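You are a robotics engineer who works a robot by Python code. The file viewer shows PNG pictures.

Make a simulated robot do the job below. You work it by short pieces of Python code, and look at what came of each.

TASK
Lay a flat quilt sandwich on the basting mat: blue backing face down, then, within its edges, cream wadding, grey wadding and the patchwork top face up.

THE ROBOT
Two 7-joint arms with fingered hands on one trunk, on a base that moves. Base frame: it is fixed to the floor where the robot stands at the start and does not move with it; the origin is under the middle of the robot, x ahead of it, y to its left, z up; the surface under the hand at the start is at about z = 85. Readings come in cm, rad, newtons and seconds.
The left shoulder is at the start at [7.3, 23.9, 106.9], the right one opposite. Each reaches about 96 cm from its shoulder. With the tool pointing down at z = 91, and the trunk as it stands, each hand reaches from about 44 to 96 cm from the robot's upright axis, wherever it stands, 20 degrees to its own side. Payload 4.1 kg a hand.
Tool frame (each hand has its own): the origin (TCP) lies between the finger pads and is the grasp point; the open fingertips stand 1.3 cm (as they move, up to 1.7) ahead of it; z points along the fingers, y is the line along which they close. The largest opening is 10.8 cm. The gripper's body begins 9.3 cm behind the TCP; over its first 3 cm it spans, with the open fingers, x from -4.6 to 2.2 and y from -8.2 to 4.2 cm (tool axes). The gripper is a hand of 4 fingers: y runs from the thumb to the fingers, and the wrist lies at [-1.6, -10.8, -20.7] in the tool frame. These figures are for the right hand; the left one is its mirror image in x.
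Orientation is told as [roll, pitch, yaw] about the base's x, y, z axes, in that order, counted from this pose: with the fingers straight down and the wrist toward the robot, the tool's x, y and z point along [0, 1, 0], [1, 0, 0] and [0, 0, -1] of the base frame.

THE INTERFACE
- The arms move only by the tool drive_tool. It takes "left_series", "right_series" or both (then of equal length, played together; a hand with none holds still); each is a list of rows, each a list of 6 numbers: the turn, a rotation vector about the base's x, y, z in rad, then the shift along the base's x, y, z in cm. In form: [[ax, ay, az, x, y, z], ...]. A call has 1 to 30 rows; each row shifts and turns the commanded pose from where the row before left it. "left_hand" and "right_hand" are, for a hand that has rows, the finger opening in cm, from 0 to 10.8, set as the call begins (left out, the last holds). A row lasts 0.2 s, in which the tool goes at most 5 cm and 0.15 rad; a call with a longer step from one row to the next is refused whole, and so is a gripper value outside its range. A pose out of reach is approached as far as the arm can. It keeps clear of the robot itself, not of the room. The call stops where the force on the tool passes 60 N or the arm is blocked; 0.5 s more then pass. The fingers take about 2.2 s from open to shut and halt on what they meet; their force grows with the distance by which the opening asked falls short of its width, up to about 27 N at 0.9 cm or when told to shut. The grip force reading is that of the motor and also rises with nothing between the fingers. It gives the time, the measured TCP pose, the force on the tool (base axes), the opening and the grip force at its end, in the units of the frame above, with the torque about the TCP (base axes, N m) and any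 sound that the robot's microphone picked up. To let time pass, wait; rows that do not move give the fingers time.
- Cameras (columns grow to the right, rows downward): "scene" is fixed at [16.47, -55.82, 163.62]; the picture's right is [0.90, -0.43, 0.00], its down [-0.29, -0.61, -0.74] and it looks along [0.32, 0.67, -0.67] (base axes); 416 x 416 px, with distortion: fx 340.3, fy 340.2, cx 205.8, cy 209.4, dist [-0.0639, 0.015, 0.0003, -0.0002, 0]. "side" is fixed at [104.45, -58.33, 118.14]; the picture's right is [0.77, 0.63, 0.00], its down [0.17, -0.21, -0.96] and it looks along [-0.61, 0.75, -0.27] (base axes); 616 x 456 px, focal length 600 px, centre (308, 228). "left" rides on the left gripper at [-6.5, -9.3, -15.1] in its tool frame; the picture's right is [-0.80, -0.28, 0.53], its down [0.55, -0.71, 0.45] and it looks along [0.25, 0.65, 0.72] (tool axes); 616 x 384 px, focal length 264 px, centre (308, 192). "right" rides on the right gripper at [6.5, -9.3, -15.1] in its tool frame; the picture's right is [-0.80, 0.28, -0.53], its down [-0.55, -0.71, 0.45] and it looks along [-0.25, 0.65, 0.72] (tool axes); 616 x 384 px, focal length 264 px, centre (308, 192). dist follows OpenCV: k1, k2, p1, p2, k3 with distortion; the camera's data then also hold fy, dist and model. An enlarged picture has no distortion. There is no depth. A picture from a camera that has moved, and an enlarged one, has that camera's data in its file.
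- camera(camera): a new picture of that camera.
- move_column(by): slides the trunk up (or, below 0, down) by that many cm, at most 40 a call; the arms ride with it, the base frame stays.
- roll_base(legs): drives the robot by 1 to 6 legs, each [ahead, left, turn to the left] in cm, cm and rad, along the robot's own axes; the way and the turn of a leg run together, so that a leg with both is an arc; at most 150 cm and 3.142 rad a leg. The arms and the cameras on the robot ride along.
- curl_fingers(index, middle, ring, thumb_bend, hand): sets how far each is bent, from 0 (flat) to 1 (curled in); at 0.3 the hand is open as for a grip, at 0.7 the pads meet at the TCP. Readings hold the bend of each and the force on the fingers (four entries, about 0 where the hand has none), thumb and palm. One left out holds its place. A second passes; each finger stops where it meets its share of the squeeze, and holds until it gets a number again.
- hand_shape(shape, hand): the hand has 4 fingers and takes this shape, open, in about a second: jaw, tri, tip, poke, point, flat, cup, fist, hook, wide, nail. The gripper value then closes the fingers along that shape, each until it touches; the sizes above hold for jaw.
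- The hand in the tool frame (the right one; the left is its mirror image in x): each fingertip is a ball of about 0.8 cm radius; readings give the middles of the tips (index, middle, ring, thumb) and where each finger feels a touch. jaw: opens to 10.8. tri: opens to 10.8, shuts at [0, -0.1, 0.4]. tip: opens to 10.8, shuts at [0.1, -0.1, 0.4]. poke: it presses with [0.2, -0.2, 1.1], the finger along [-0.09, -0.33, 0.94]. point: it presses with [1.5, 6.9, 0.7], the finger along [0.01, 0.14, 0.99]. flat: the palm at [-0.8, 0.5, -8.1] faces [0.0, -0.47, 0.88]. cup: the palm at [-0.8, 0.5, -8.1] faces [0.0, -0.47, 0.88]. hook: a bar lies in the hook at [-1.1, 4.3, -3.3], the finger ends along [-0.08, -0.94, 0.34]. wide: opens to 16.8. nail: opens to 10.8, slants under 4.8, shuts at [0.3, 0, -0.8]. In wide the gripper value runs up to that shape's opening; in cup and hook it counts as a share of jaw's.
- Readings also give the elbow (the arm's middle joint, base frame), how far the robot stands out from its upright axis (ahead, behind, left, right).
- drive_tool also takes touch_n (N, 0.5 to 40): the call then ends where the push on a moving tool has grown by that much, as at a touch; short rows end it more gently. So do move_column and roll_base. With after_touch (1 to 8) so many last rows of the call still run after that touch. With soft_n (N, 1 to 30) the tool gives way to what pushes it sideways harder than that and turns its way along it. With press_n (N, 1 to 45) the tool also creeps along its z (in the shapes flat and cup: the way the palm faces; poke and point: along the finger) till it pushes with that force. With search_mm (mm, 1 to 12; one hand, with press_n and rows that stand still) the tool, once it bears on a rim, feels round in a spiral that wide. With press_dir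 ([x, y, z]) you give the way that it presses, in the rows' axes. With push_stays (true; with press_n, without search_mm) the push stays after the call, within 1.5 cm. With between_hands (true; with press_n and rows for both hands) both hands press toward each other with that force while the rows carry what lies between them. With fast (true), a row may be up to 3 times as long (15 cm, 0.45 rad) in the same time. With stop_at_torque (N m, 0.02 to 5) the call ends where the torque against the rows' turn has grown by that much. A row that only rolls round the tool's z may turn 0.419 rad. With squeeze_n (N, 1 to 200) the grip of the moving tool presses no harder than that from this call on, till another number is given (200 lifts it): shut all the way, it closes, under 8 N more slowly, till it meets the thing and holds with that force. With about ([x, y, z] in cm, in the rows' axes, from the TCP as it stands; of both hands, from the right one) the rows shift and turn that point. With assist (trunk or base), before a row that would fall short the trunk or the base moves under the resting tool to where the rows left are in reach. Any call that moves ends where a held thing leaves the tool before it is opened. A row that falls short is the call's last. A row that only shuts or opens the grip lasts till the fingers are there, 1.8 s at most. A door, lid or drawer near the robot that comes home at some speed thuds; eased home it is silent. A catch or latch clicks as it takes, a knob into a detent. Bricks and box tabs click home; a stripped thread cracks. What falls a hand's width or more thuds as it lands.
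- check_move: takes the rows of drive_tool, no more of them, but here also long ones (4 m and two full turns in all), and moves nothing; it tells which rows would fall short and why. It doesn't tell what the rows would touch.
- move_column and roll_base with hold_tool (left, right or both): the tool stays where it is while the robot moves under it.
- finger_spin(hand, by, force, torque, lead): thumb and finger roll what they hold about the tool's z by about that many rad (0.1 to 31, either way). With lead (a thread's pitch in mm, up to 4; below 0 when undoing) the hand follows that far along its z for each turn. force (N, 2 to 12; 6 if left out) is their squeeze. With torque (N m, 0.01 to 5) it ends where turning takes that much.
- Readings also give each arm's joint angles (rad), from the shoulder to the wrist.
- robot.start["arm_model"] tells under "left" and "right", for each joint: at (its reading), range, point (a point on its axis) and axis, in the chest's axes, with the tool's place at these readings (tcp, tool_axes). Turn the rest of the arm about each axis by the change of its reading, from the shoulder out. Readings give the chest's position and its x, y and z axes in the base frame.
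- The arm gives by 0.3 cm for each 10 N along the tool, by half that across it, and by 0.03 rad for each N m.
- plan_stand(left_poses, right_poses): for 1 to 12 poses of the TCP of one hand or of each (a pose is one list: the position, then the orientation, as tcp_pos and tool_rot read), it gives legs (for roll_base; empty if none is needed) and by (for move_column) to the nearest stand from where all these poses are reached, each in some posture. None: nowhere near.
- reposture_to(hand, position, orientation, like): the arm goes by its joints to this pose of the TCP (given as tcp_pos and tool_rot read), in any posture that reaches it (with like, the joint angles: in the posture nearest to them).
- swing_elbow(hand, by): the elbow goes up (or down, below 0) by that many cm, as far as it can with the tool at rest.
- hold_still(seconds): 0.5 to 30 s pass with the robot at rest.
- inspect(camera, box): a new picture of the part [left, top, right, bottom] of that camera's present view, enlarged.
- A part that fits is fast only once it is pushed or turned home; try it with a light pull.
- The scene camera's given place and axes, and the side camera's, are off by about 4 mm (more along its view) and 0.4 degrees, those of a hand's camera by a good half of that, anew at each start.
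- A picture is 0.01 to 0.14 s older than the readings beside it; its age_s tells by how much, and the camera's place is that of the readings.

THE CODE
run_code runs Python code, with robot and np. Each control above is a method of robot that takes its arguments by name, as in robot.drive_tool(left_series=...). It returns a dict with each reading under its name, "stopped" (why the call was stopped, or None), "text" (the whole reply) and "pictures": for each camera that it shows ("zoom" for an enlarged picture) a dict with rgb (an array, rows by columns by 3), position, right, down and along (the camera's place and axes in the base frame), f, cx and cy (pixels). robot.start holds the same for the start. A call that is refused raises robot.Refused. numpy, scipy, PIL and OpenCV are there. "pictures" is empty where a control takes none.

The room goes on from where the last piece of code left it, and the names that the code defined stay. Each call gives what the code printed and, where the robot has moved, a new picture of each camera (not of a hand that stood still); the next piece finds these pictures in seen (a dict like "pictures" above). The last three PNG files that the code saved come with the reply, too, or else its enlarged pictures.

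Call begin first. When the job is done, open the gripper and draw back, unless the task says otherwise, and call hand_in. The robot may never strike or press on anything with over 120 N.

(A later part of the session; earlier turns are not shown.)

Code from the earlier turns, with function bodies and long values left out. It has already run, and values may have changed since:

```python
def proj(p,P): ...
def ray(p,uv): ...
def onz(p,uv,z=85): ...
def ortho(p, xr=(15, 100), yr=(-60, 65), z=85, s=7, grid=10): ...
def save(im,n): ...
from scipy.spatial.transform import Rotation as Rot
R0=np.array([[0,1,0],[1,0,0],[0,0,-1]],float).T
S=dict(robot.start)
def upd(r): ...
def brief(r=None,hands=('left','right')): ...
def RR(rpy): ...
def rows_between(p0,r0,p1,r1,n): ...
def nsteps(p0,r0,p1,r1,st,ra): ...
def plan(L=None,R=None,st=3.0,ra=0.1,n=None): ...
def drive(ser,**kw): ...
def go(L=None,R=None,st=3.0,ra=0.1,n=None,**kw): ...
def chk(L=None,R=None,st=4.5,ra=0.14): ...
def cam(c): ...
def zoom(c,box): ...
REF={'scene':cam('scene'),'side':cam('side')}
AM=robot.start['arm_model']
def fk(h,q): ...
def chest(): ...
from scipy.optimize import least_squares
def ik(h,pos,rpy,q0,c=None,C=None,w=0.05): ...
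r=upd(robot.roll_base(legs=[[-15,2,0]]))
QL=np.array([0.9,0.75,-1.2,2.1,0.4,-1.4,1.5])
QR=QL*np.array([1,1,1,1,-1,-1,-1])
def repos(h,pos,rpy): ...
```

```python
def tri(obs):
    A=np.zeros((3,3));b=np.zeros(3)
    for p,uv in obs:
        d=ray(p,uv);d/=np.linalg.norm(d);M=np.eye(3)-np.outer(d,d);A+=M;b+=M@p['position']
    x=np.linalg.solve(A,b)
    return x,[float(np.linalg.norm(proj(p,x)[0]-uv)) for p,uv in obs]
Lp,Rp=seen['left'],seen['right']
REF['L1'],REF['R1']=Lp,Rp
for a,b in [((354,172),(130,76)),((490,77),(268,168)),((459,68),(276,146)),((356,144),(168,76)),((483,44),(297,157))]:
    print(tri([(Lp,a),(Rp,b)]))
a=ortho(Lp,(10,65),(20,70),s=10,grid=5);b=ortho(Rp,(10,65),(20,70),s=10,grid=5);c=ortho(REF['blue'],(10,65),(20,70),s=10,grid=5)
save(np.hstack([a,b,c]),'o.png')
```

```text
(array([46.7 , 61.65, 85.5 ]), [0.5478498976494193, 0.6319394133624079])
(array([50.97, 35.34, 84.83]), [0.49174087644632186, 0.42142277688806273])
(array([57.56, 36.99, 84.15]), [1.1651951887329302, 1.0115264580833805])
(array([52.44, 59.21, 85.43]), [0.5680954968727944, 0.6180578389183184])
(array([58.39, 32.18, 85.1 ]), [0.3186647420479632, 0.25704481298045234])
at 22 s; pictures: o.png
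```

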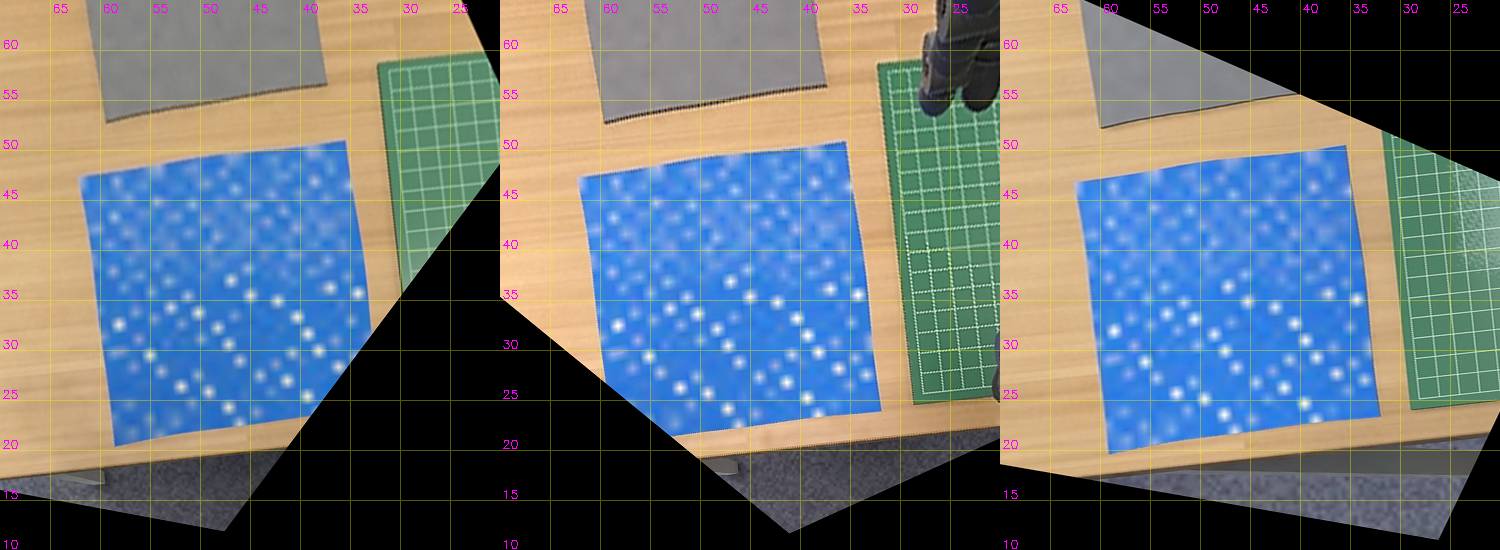

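```python
def uxy(a): return np.array([np.cos(a),np.sin(a)]),np.array([-np.sin(a),np.cos(a)])
ux,uy=uxy(0.13)
gR=np.array([23.9,31.9])+3.2*uy+3.0*ux;gL=np.array([20.4,58.6])-3.2*uy+3.0*ux
print(gL,gR)
chk(L=([*gL,86],[0,0,0.13]),R=([*gR,86],[0,0,0.13]))
r=go(L=([*gL,89],[0,0,0.13]),R=([*gR,89],[0,0,0.13]),st=2,left_hand=3.5,right_hand=3.5);print(r['text'])
```

```text
[23.79 55.82] [26.46 35.46]
every row is in reach
left fingertips at the last pose, as now bent (base frame): [[30.0, 55.8, 85.6], [29.9, 57.7, 85.6], [29.7, 59.5, 86.0], [17.7, 55.8, 85.8]]
right fingertips at the last pose, as now bent (base frame): [[32.4, 37.4, 85.7], [32.7, 35.5, 85.7], [33.0, 33.7, 86.1], [20.5, 34.2, 85.8]]
time_s: 25.5
left_tcp_pos: [23.9, 56.0, 88.99]
left_tool_rot: [0.0, 0.001, 0.129]
left_contact_force: [-0.6, 0.0, -0.1]
left_torque: [0.0, -0.03, 0.01]
left_width: 3.43
left_gripper_force: 0.0
left_shape: jaw
left_bend: [0.58, 0.57, 0.57, 0.58]
left_finger forces: [0.0, 0.0, 0.0, 0.0, 0.0, 0.0]
left_fingertips: [[-0.93, 2.54, 0.39], [1.01, 2.47, 0.53], [2.64, 2.55, -0.05], [0.18, -2.5, 0.35]]
left_joint angles: [1.03, 0.799, -1.543, 2.03, 0.382, -1.314, 1.728]
left_elbow: [-0.6, 86.51, 117.07]
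right_tcp_pos: [26.59, 35.56, 89.19]
right_tool_rot: [0.002, -0.005, 0.122]
right_contact_force: [1.4, -0.3, -0.3]
right_torque: [-0.02, -0.04, 0.01]
right_width: 3.41
right_gripper_force: 0.0
right_shape: jaw
right_bend: [0.58, 0.57, 0.57, 0.58]
right_finger forces: [0.0, 0.0, 0.0, 0.0, 0.0, 0.0]
right_fingertips: [[0.94, 2.54, 0.39], [-0.98, 2.41, 0.51], [-2.75, 2.58, 0.07], [-0.21, -2.49, 0.38]]
right_joint angles: [1.328, 0.78, -1.597, 1.808, -2.454, 1.121, -1.529]
right_elbow: [13.29, 3.96, 126.46]
left joints allow a turn about the tool's z of: [1.396, -1.047]
right joints allow a turn about the tool's z of: [5.934, -2.269]
trunk travel left (down, up): [-79.5, 14.5]
robot x, y, heading: [-34.38, 38.65, 0.108]
stands out: [66.7, 28.9, 51.2, 47.7]
chest position: [-33.71, 38.85, 128.74]
chest axes: [[0.9936, 0.113, -0.0045], [-0.113, 0.9936, -0.0001], [0.0044, 0.0006, 1.0]]
at 25 s; pictures: scene, right, left, side
```

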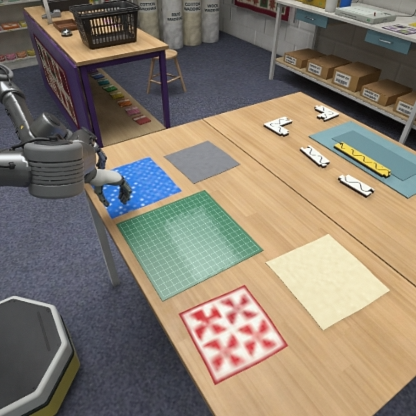

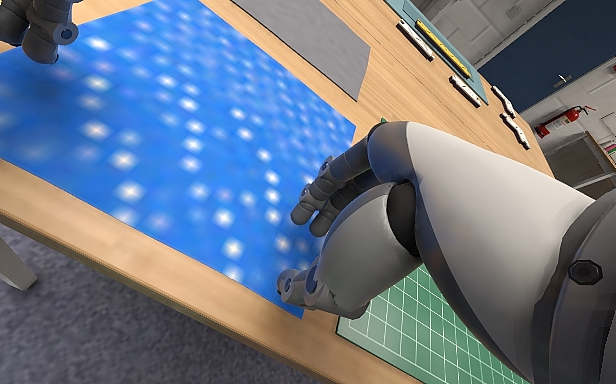

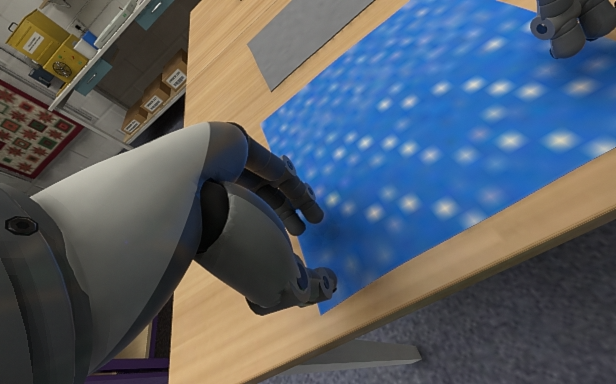

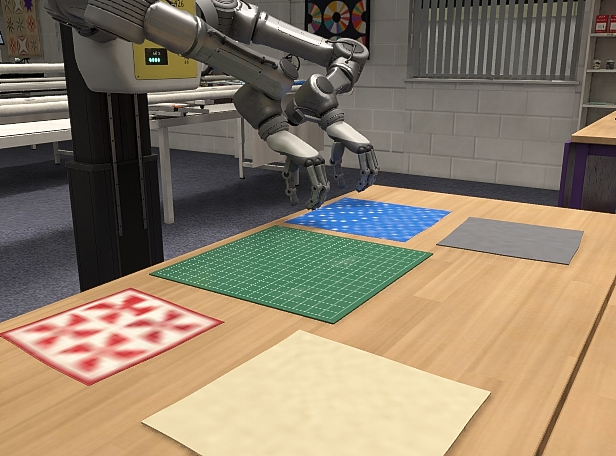

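```python
for q0 in ([1.328,0.78,-1.597,1.808,-2.454,1.121,-1.529],[1.03,0.8,-1.54,2.03,0.38,-1.31,1.73]):
  for d in (55,70,85):
    for z in (86,115):
        q,e,el=ik('right',[d,-10,z],[0,0,0],q0,np.array([0,0,128]),np.eye(3))
        print(d,z,q,round(e,2),el)
Z=[0,0,0,0,0,0]
def down(h,dist=4,st=0.25,tn=2.0):
    n=int(np.ceil(dist/st))
    r=upd(robot.drive_tool(**{h+'_series':[[0,0,0,0,0,-st]]*n},touch_n=tn));brief(r,(h,));return r
down('right');down('left')
```

```text
55 86 [ 1.34  0.75 -1.71  1.9  -2.53  1.16 -1.35] 0.0 [ 43.6  -39.22 125.56]
55 115 [ 1.86  1.02 -1.59  2.03 -1.88  1.23 -1.64] 0.0 [ 38.16 -42.61 146.  ]
70 86 [ 1.39  0.64 -1.72  1.34 -2.26  0.83 -1.73] 0.0 [ 45.24 -34.98 125.93]
70 115 [ 1.77  0.88 -1.58  1.51 -1.8   1.09 -2.04] 0.0 [ 41.72 -39.04 142.42]
85 86 [ 1.29  0.29 -1.51  0.35 -1.73  0.63 -2.67] 0.0 [ 45.58 -23.33 118.8 ]
85 115 [ 1.68  0.58 -1.5   0.73 -1.63  1.01 -2.58] 0.0 [ 46.18 -29.39 136.66]
55 86 [ 0.74  0.71 -1.31  2.07  0.23 -1.45  1.53] 0.0 [ 33.19 -43.71 107.23]
55 115 [ 1.71  1.05 -1.57  2.4   1.03 -1.37  1.82] 0.0 [ 38.54 -44.96 141.51]
70 86 [ 0.9   0.6  -1.23  1.6   0.42 -1.19  1.33] 0.0 [ 38.45 -38.42 109.93]
70 115 [ 1.61  0.9  -1.48  1.89  1.07 -1.25  1.46] 0.0 [ 42.01 -41.27 137.54]
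85 86 [ 1.12  0.29 -1.2   0.77  0.7  -0.84  0.95] 0.0 [ 43.57 -25.25 113.44]
85 115 [ 1.55  0.6  -1.33  1.17  1.13 -1.16  0.99] 0.0 [ 46.28 -31.4  132.67]
t 28.5 stopped: stopped in row 12 (right hand): the force on the tool changed by as much as was asked; the commanded pose now lies on the row's line, as far along as the tool got
  right pos [26.61, 35.65, 86.42] rot [0.002, -0.005, 0.122] F [-0.2, 0.3, -0.4] w 3.54 g 0.0 ff [0.0, 0.0, 0.1, 0.0, 0.0, 0.0]
t 31.4 stopped: stopped in row 12 (left hand): the force on the tool changed by as much as was asked; the commanded pose now lies on the row's line, as far along as the tool got
  left pos [23.87, 55.94, 86.46] rot [0.0, 0.001, 0.129] F [0.3, 0.6, 0.7] w 3.5 g 0.1 ff [0.0, 0.0, 0.0, 0.0, 0.0, 0.0]
at 31 s; pictures: scene, right, left, side
```

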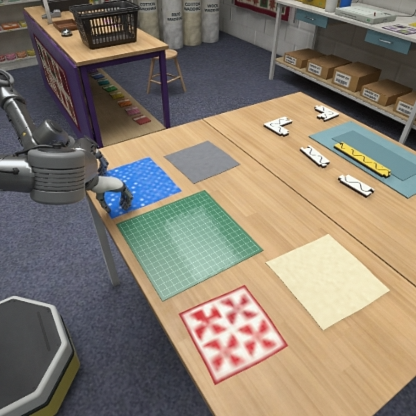

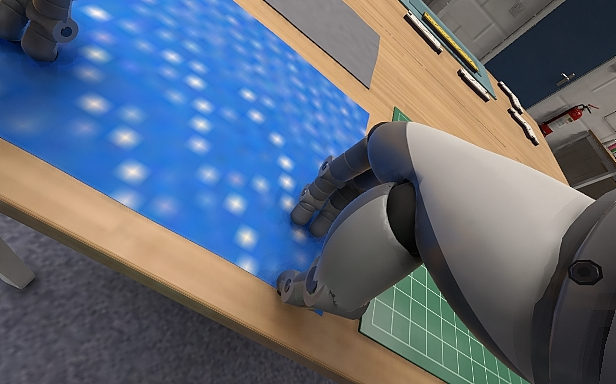

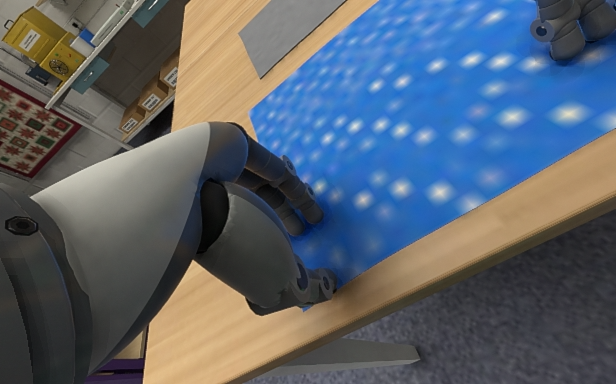

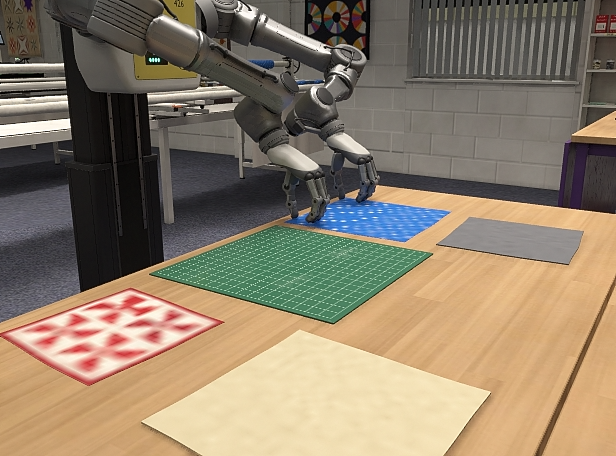

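```python
r=upd(robot.drive_tool(left_series=[Z]*5,right_series=[Z]*5,press_n=4));brief(r);print(r['left_fingertips'],r['right_fingertips'])
r=upd(robot.drive_tool(left_series=[Z]*8,right_series=[Z]*8,press_n=4,left_hand=0,right_hand=0));brief(r);print(r['left_fingertips'],r['right_fingertips'])
zoom('side',[270,160,400,250]);zoom('right',[230,170,390,330]);zoom('left',[230,170,390,330])
```

```text
t 32.9 stopped: None
  left pos [23.92, 55.95, 86.45] rot [-0.001, -0.001, 0.128] F [-0.6, -0.3, 4.4] w 3.43 g 0.1 ff [0.1, 0.1, 0.1, 0.0, 0.0, 0.0]
  right pos [26.57, 35.63, 86.37] rot [0.002, -0.003, 0.124] F [-0.1, -0.7, 4.3] w 3.61 g 0.1 ff [0.1, 0.1, 0.0, 0.0, 0.3, 0.0]
[[-0.81, 2.39, 0.42], [1.03, 2.43, 0.39], [2.64, 2.55, -0.05], [0.21, -2.59, 0.3]] [[0.94, 2.54, 0.39], [-0.97, 2.54, 0.34], [-2.75, 2.58, 0.07], [-0.2, -2.45, 0.2]]
t 35.0 stopped: None
  left pos [23.85, 55.98, 86.49] rot [0.001, 0.001, 0.128] F [1.6, -1.1, 5.4] w 0.01 g 26.9 ff [0.0, 0.0, 0.1, 0.0, 0.1, 0.0]
  right pos [26.57, 35.6, 86.48] rot [0.002, -0.005, 0.124] F [-1.0, 0.2, 6.3] w 0.0 g 26.7 ff [0.0, 0.0, 0.0, 0.0, 0.0, 0.1]
[[-0.93, 0.12, 0.39], [0.93, 0.56, 0.55], [2.77, -0.04, 0.01], [-0.17, -0.66, 0.42]] [[1.0, 0.34, 0.44], [-0.89, 0.3, 0.54], [-2.69, 0.06, 0.15], [-0.04, -1.08, 0.51]]
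at 35 s; pictures: scene, right, left, side, 041_zoom.png, 042_zoom.png, 043_zoom.png
```

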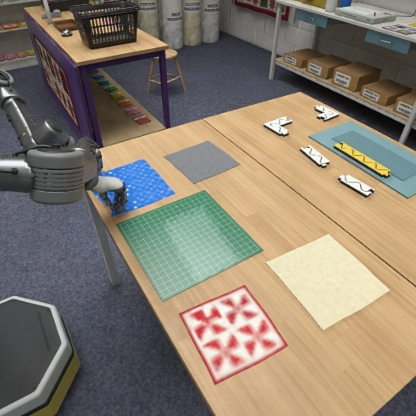

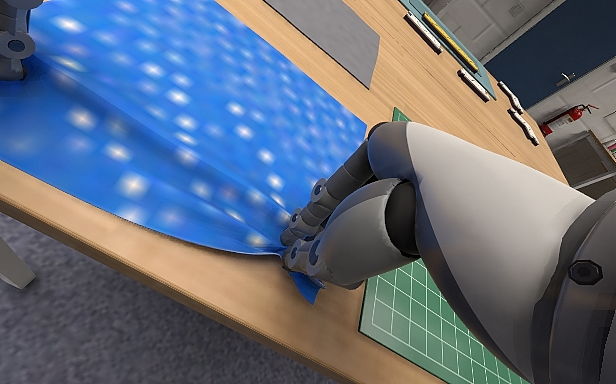

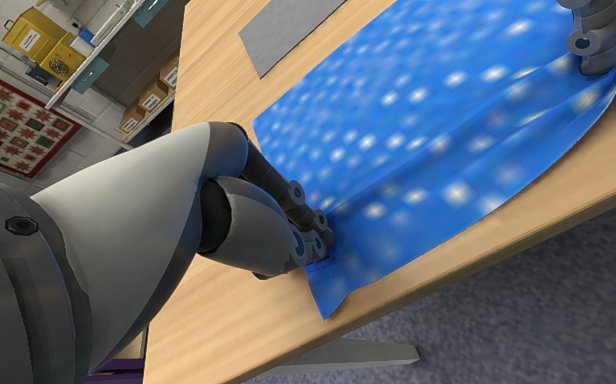

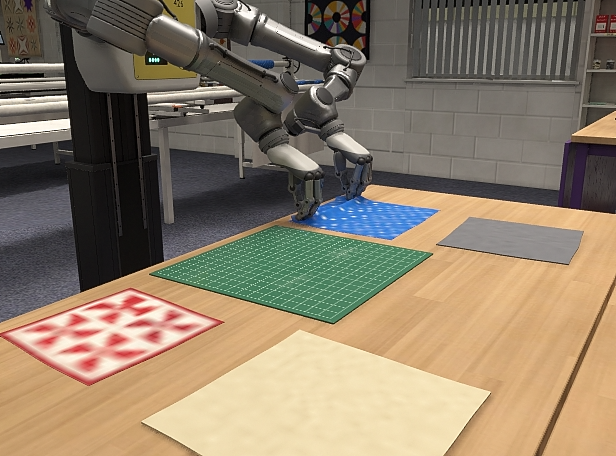

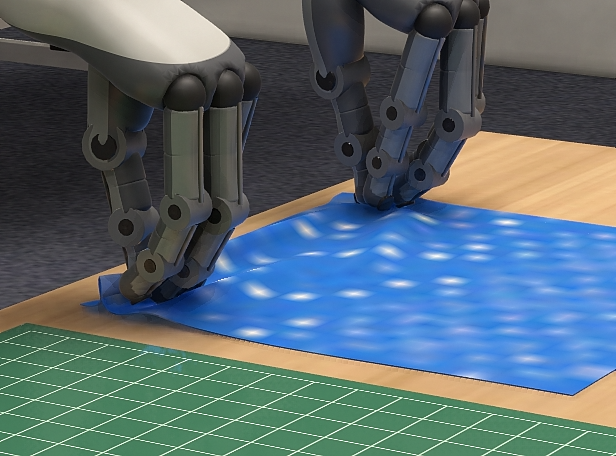

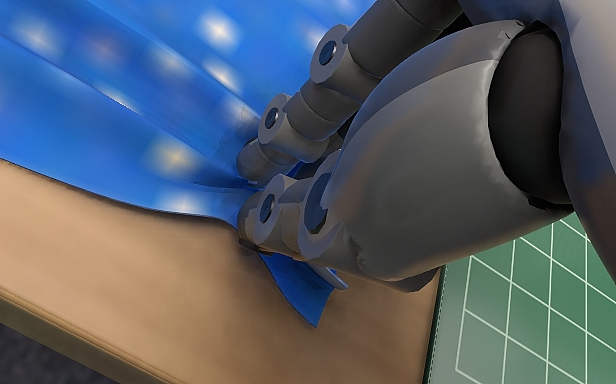

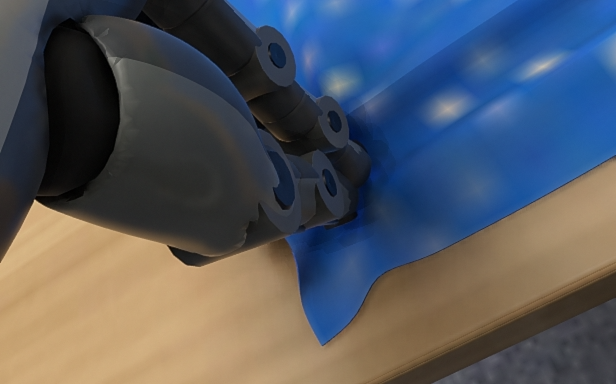

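```python
def mv(d,n=None,st=1.5,hands=('left','right'),rot=(0,0,0),**kw):
    d=np.array(d,float);rot=np.array(rot,float);n=n or max(1,int(np.ceil(np.linalg.norm(d)/st)),int(np.ceil(np.linalg.norm(rot)/0.08)))
    return drive({h+'_series':[list(map(float,np.r_[rot/n,d/n]))]*n for h in hands},**kw)
r=mv([0.5,0,6],st=0.8);brief(r)
zoom('side',[270,140,420,250])
```

```text
t 39.5 stopped: None
  left pos [24.35, 55.94, 92.13] rot [-0.002, 0.003, 0.13] F [0.7, 0.5, -0.6] w 0.01 g 27.2 ff [0.0, 0.1, 0.1, 0.1, 0.0, 0.1]
  right pos [27.04, 35.65, 92.22] rot [0.002, -0.005, 0.122] F [0.2, 0.0, -0.1] w 0.0 g 27.3 ff [0.0, 0.0, 0.1, 0.0, 0.1, 0.0]
at 40 s; pictures: scene, right, left, side, 046_zoom.png
```

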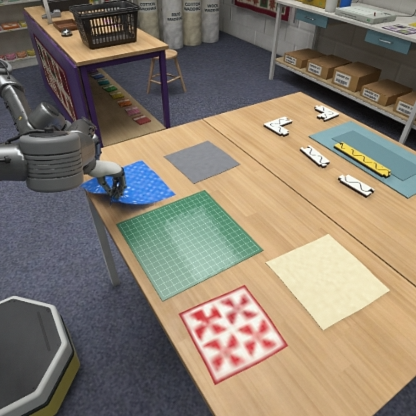

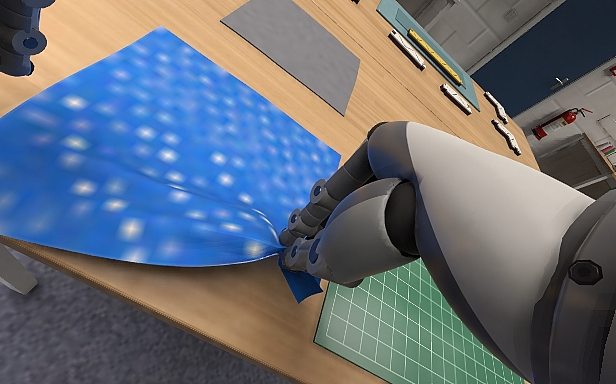

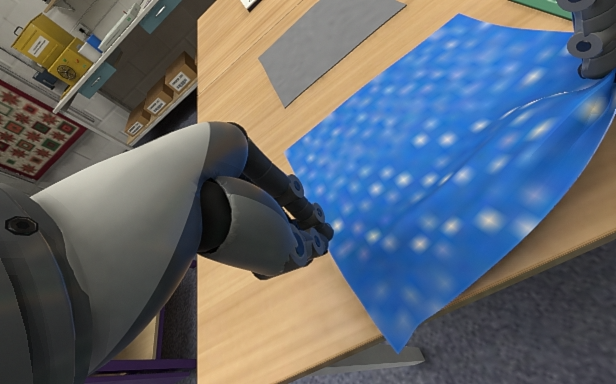

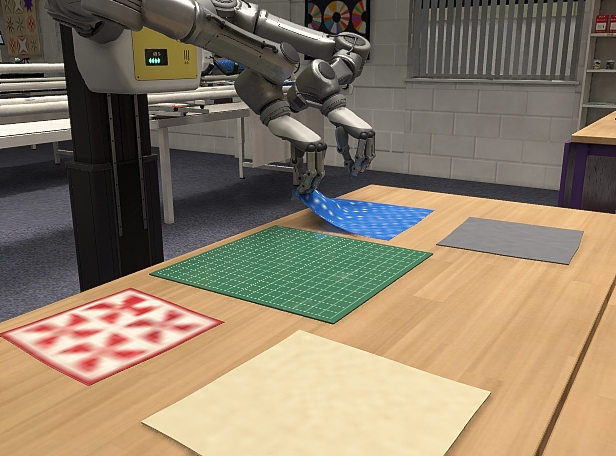

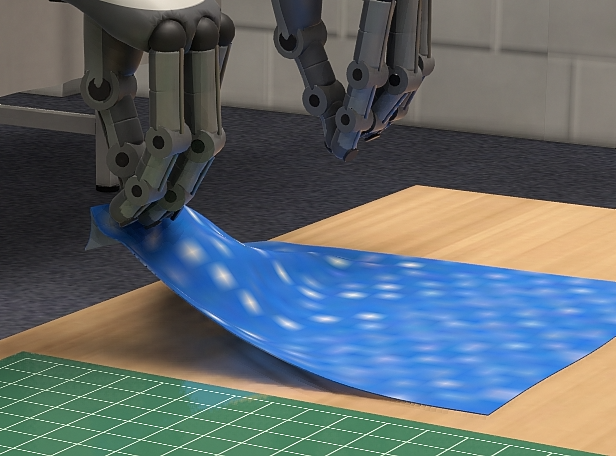

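```python
r=mv([1.0,0,-5.2],st=0.8,hands=('right',));brief(r)
r=mv([0,2,4],hands=('left',),left_hand=4.5);brief(r)
Lp=cam('left');Rp=cam('right');Sp=zoom('scene',[70,130,190,250])
save(np.hstack([ortho(p,(10,65),(20,70),s=10,grid=5) for p in (Lp,Rp,Sp)]),'o.png')
```

```text
t 43.5 stopped: None
  left pos [24.35, 55.93, 92.11] rot [-0.002, 0.003, 0.13] F [0.1, 0.4, -0.8] w 0.01 g 27.1 ff [0.0, 0.0, 0.0, 0.0, 0.0, 0.0]
  right pos [27.97, 35.68, 87.03] rot [0.002, -0.003, 0.124] F [-0.1, 0.5, -0.6] w 0.0 g 27.2 ff [0.0, 0.0, 0.0, 0.0, 0.1, 0.0]
t 44.6 stopped: None
  left pos [24.39, 58.04, 96.21] rot [0.002, 0.001, 0.128] F [0.6, 0.3, -0.2] w 4.27 g 0.1 ff [0.0, 0.0, 0.0, 0.1, 0.0, 0.0]
  right pos [27.96, 35.69, 87.04] rot [0.002, -0.005, 0.124] F [0.5, 0.4, 0.6] w 0.0 g 27.2 ff [0.0, 0.1, 0.0, 0.0, 0.0, 0.0]
at 45 s; pictures: scene, right, left, side, o.png
```

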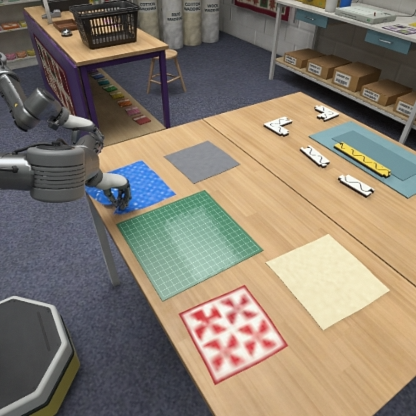

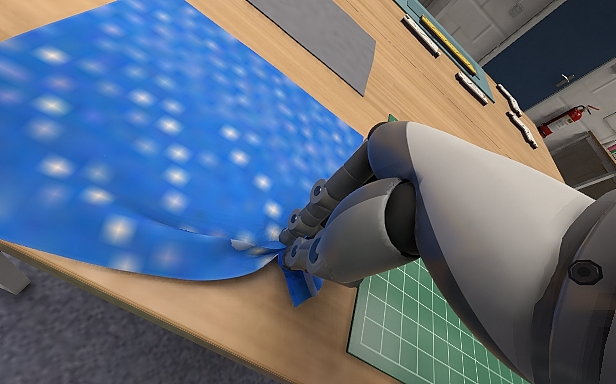

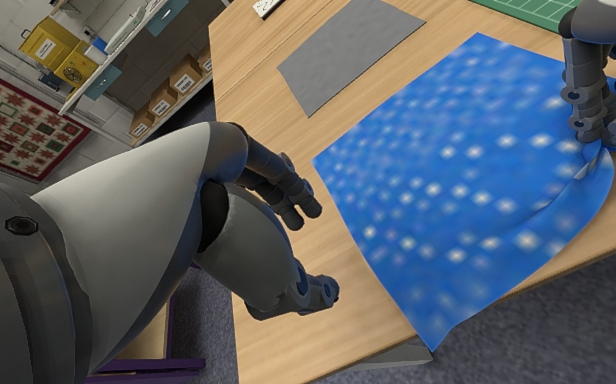

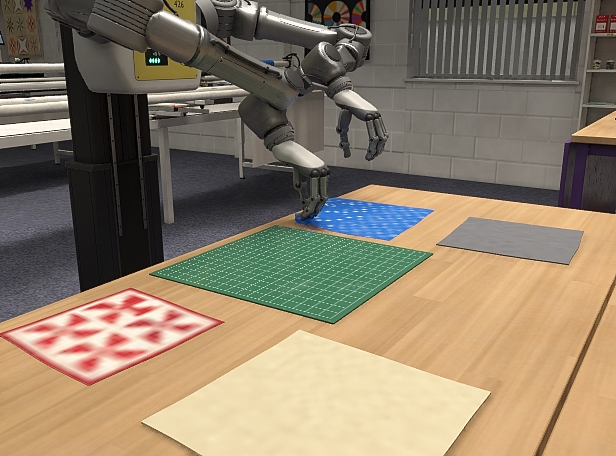

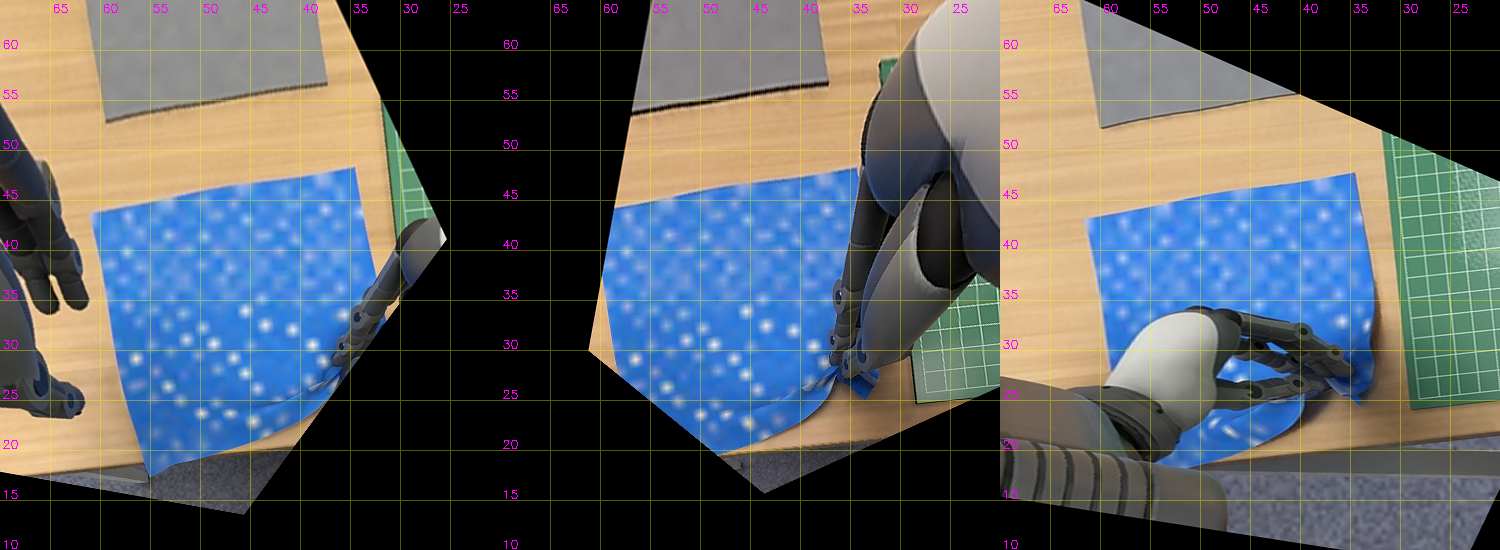

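```python
r=go(L=([24,53.2,88],[0,-0.03,0.13]),st=1.5,left_hand=3.5);brief(r,('left',))
down('left',3)
r=upd(robot.drive_tool(left_series=[Z]*3+[[0,0,0,0.5,0.3,0]]*9,press_n=3));brief(r,('left',))
r=mv([0,0,6],hands=('left',));brief(r)
Lp=cam('left');Rp=cam('right');Sp=zoom('scene',[70,130,190,250])
save(np.hstack([ortho(p,(10,65),(20,70),s=10,grid=5) for p in (Lp,Rp,Sp)]),'o.png')
```

```text
t 46.5 stopped: None
  left pos [23.87, 53.21, 88.11] rot [-0.002, -0.029, 0.129] F [-0.5, 0.2, -0.3] w 3.57 g 0.1 ff [0.1, 0.1, 0.0, 0.1, 0.0, 0.0]
t 48.8 stopped: stopped in row 9 (left hand): the force on the tool changed by as much as was asked; the commanded pose now lies on the row's line, as far along as the tool got
  left pos [24.02, 53.22, 86.45] rot [-0.001, -0.025, 0.129] F [0.0, 0.3, 0.8] w 3.57 g 0.0 ff [0.0, 0.1, 0.1, 0.0, 0.0, 0.0]
t 51.7 stopped: None
  left pos [28.49, 55.75, 86.42] rot [-0.006, -0.025, 0.131] F [0.6, -2.2, 3.3] w 3.38 g 0.1 ff [0.0, 0.0, 0.0, 0.0, 0.1, 0.0]
t 53.0 stopped: None
  left pos [28.52, 55.84, 92.49] rot [-0.002, -0.032, 0.132] F [-0.1, 0.7, -0.6] w 3.43 g 0.0 ff [0.1, 0.1, 0.1, 0.0, 0.1, 0.1]
  right pos [27.91, 35.59, 87.14] rot [0.002, -0.005, 0.124] F [-0.7, -0.5, 0.7] w 0.0 g 27.1 ff [0.0, 0.0, 0.1, 0.1, 0.0, 0.0]
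at 53 s; pictures: scene, left, side, o.png
```

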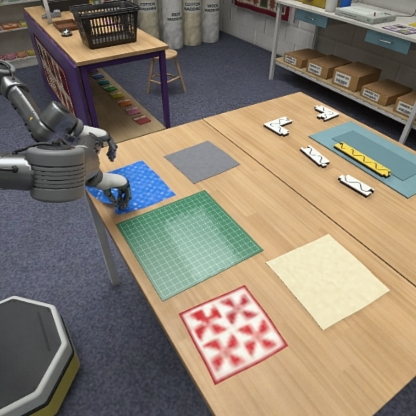

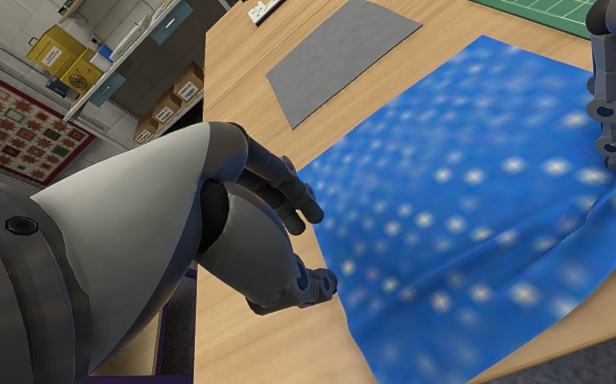

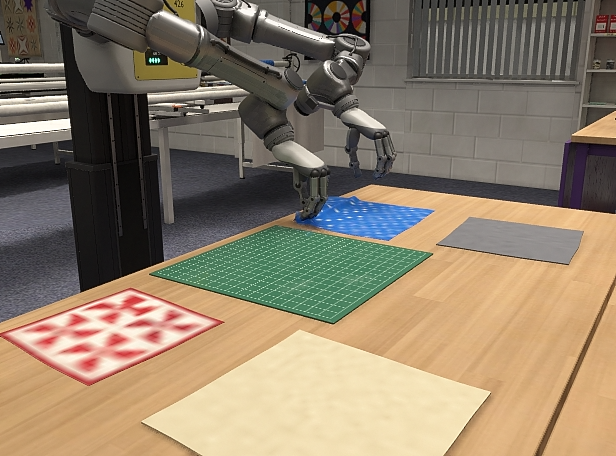

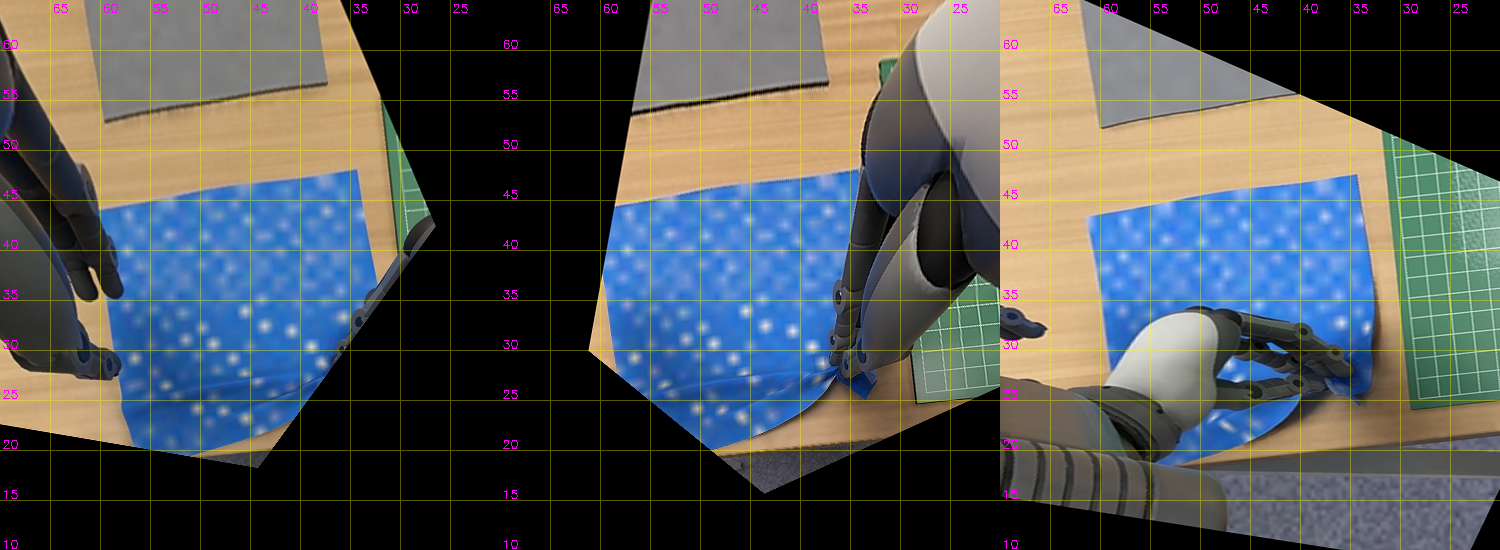

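```python
r=go(L=([39.5,56.5,88],[0,-0.02,0.13]),st=2);brief(r,('left',))
down('left',3)
r=upd(robot.drive_tool(left_series=[Z]*3+[[0,0,0,0.5,0.12,0]]*10,press_n=3));brief(r,('left',))
r=mv([0,0,5],hands=('left',))
r=go(L=([24,59,98],[0,-0.02,0.13]),st=2.5);brief(r)
Lp=cam('left');Rp=cam('right');Sp=zoom('scene',[70,130,190,250])
save(np.hstack([ortho(p,(10,65),(20,70),s=10,grid=5) for p in (Lp,Rp,Sp)]),'o.png')
```

```text
t 54.7 stopped: None
  left pos [39.54, 56.53, 87.92] rot [0.004, -0.012, 0.131] F [0.2, 0.9, 0.8] w 3.43 g 0.0 ff [0.0, 0.0, 0.0, 0.0, 0.1, 0.0]
t 56.7 stopped: stopped in row 7 (left hand): the force on the tool changed by as much as was asked; the commanded pose now lies on the row's line, as far along as the tool got
  left pos [39.5, 56.62, 86.46] rot [0.001, -0.016, 0.131] F [0.3, 0.2, 1.1] w 3.44 g 0.1 ff [0.0, 0.0, 0.1, 0.0, 0.1, 0.1]
t 59.8 stopped: None
  left pos [44.45, 57.76, 86.43] rot [0.002, -0.013, 0.13] F [-1.2, -1.5, 3.5] w 3.49 g 0.2 ff [0.0, 0.1, 0.1, 0.0, 0.0, 0.0]
t 63.6 stopped: None
  left pos [23.96, 59.08, 97.95] rot [-0.002, -0.022, 0.131] F [-0.1, 0.0, 0.3] w 3.49 g 0.0 ff [0.1, 0.0, 0.1, 0.0, 0.1, 0.1]
  right pos [27.96, 35.6, 87.11] rot [0.002, -0.005, 0.124] F [0.0, 0.1, -0.2] w 0.0 g 27.2 ff [0.0, 0.0, 0.0, 0.0, 0.0, 0.1]
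at 64 s; pictures: scene, left, side, o.png
```

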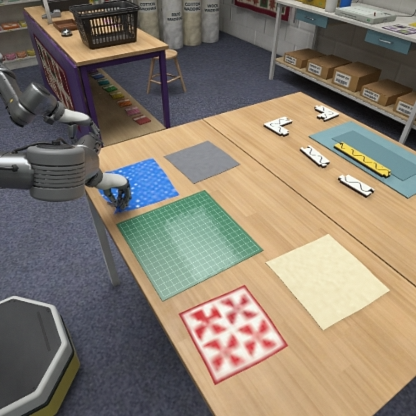

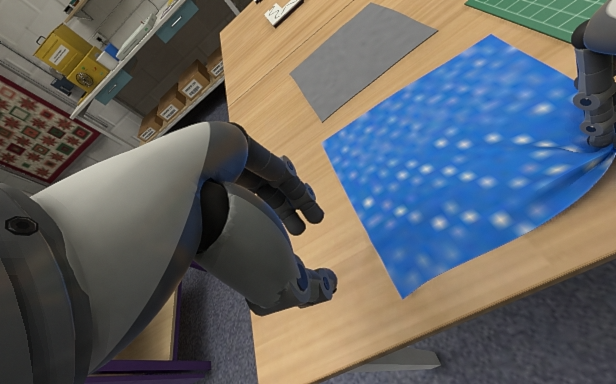

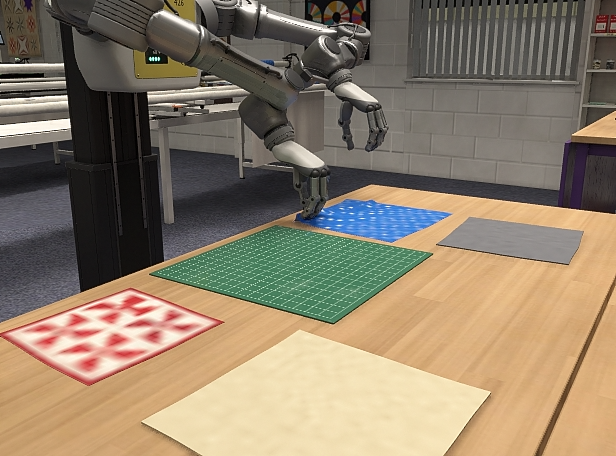

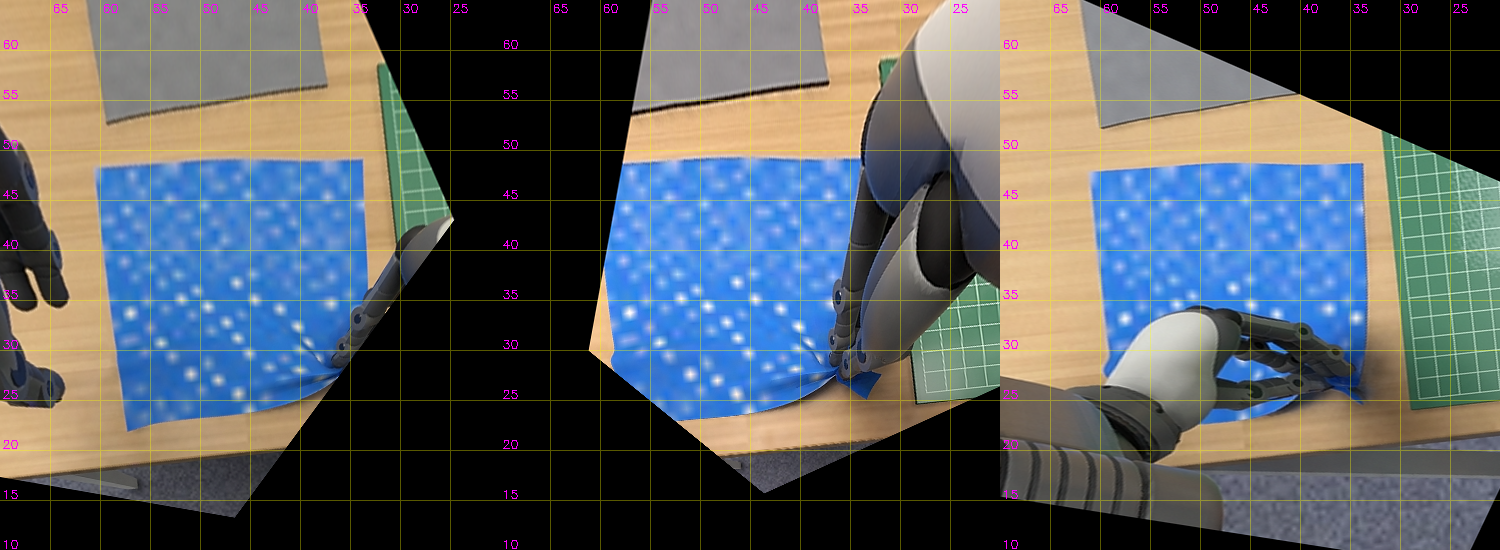

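```python
r=go(L=([26.0,54.4,88],[0,-0.035,0.13]),st=2);brief(r,('left',))
down('left',3)
r=upd(robot.drive_tool(left_series=[Z]*5,press_n=5));brief(r,('left',));print(r['left_fingertips'])
r=upd(robot.drive_tool(left_series=[Z]*8,press_n=5,left_hand=0));brief(r,('left',));print(r['left_fingertips'])
r=mv([0,0,1],st=0.5,hands=('left',))
r=mv([1,0,4],st=0.8);brief(r)
zoom('side',[270,140,420,250]);zoom('left',[230,170,390,330])
```

```text
t 67.0 stopped: None
  left pos [26.06, 54.44, 87.95] rot [0.0, -0.03, 0.123] F [-0.4, 0.1, 0.6] w 3.49 g 0.2 ff [0.1, 0.1, 0.0, 0.0, 0.0, 0.0]
t 69.3 stopped: stopped in row 9 (left hand): the force on the tool changed by as much as was asked; the commanded pose now lies on the row's line, as far along as the tool got
  left pos [25.97, 54.56, 86.49] rot [-0.001, -0.033, 0.125] F [0.2, 0.0, 0.4] w 3.5 g 0.0 ff [0.0, 0.0, 0.0, 0.0, 0.0, 0.1]
t 70.9 stopped: None
  left pos [25.99, 54.58, 86.45] rot [-0.003, -0.029, 0.124] F [0.0, 0.1, 3.9] w 3.53 g 0.1 ff [0.0, 0.0, 0.0, 0.1, 2.7, 0.0]
[[-0.92, 2.5, 0.42], [0.88, 2.44, 0.38], [2.77, 2.44, 0.04], [0.2, -2.61, 0.33]]
t 73.0 stopped: None
  left pos [26.15, 54.58, 86.5] rot [-0.003, -0.033, 0.123] F [0.1, 0.9, 6.2] w 0.0 g 27.1 ff [0.1, 0.7, 0.0, 0.0, 0.0, 0.0]
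[[-1.02, -0.29, 0.19], [0.81, 0.31, 0.53], [2.71, 0.17, 0.07], [-0.05, -0.78, 0.41]]
t 75.8 stopped: None
  left pos [27.06, 54.58, 91.18] rot [-0.003, -0.032, 0.126] F [0.5, 0.7, 0.1] w 0.0 g 27.1 ff [0.0, 0.0, 0.1, 0.0, 0.0, 0.0]
  right pos [28.96, 35.82, 91.1] rot [0.002, -0.005, 0.124] F [0.0, -0.5, -0.8] w 0.0 g 27.2 ff [0.0, 0.1, 0.0, 0.0, 0.1, 0.0]
at 76 s; pictures: scene, right, left, side, 077_zoom.png, 078_zoom.png
```

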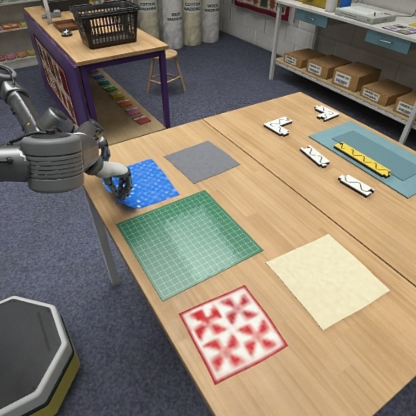

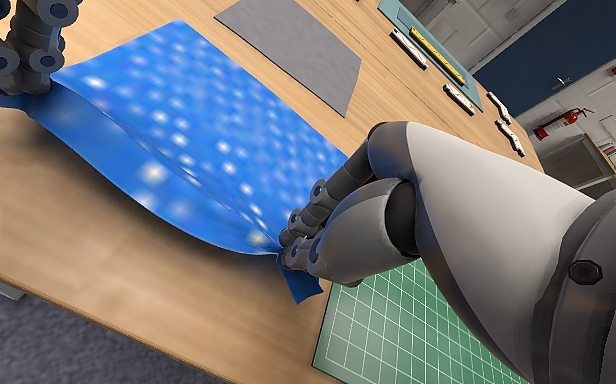

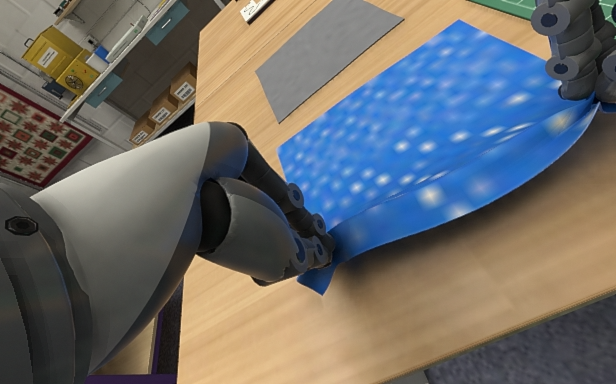

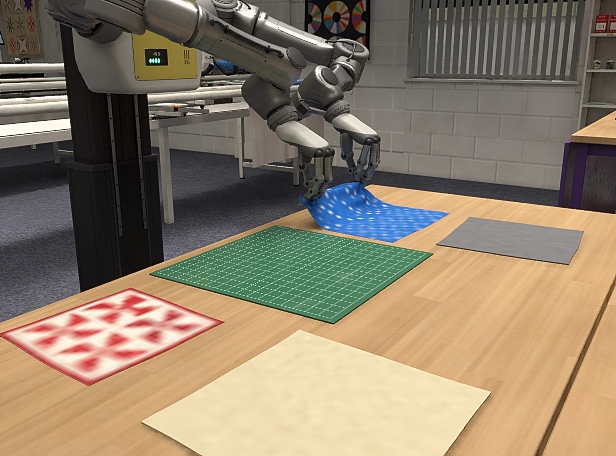

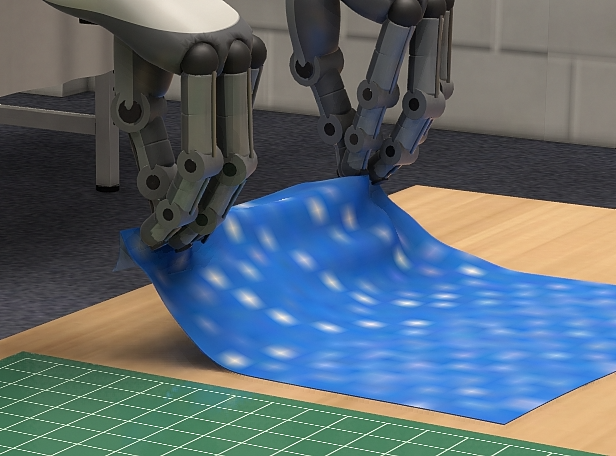

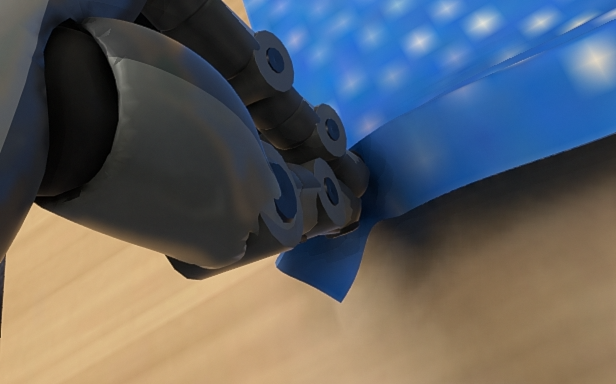

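```python
def pair(c,yaw,sp,z,pitch=0.0,toe=0.0):
    ux,uy=uxy(yaw);c=np.array(c,float)
    return dict(L=([*(c+uy*sp/2),z],[0,pitch,yaw+toe]),R=([*(c-uy*sp/2),z],[0,pitch,yaw-toe]))
r=go(**pair([32,45.5],0.1,19.6,101),st=1.2);brief(r)
r=go(**pair([41,46],0.1,19.6,113),st=1.2);brief(r)
```

```text
t 81.1 stopped: None
  left pos [30.93, 55.15, 101.16] rot [0.003, 0.001, 0.097] F [0.6, -0.2, 0.2] w 0.0 g 27.1 ff [0.0, 0.1, 0.1, 0.0, 0.1, 0.1]
  right pos [33.04, 35.58, 101.27] rot [0.003, 0.0, 0.1] F [0.1, 0.1, -0.3] w 0.0 g 26.5 ff [0.1, 0.0, 0.0, 0.0, 0.0, 0.1]
t 84.3 stopped: None
  left pos [40.12, 55.92, 112.71] rot [0.003, 0.001, 0.097] F [0.0, -0.2, -0.5] w 0.0 g 26.6 ff [0.0, 0.0, 0.0, 0.1, 0.0, 0.1]
  right pos [41.98, 36.25, 112.75] rot [0.001, 0.0, 0.1] F [0.2, -0.5, -0.5] w 0.0 g 27.4 ff [0.1, 0.0, 0.0, 0.1, 0.0, 0.0]
at 84 s; pictures: scene, right, left, side
```

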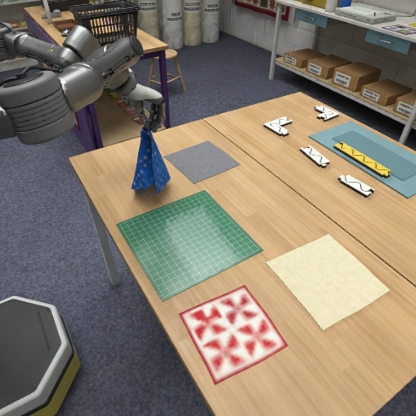

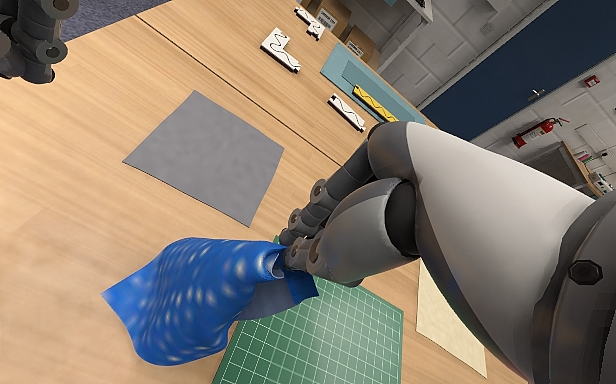

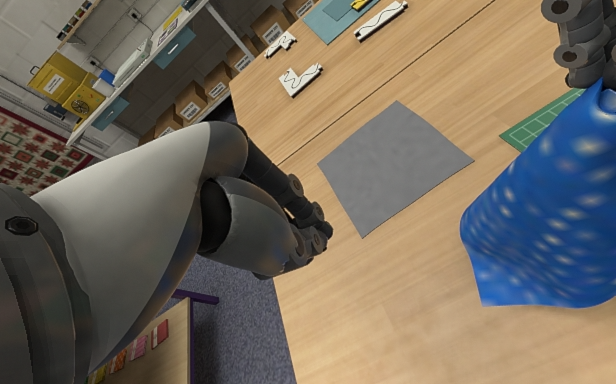

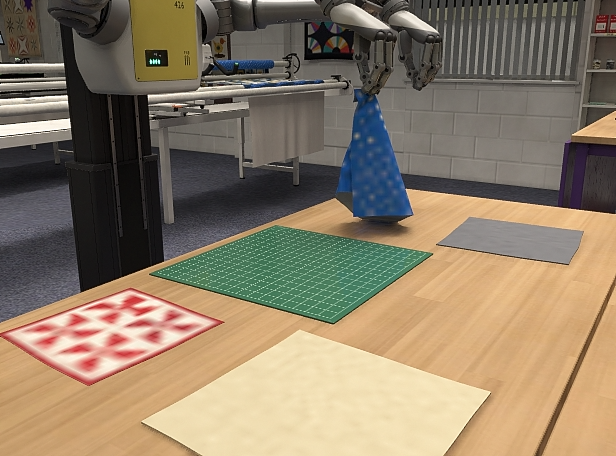

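```python
print(S['left_fingertips'],S['right_fingertips'],S['left_bend'],S['right_bend'])
A=zoom('side',[290,70,470,240]);B=zoom('scene',[100,105,200,205]);C=zoom('right',[90,200,350,384])
```

```text
[[-0.95, 0.87, 0.59], [0.96, -0.24, 0.11], [2.68, 0.47, 0.08], [-0.31, 0.2, 0.11]] [[0.87, 0.3, 0.44], [-0.83, 0.33, 0.46], [-2.69, 0.06, 0.15], [0.12, -0.77, 0.42]] [0.66, 0.73, 0.71, 0.7] [0.7, 0.71, 0.71, 0.7]
at 87 s; pictures: 083_zoom.png, 084_zoom.png, 085_zoom.png
```

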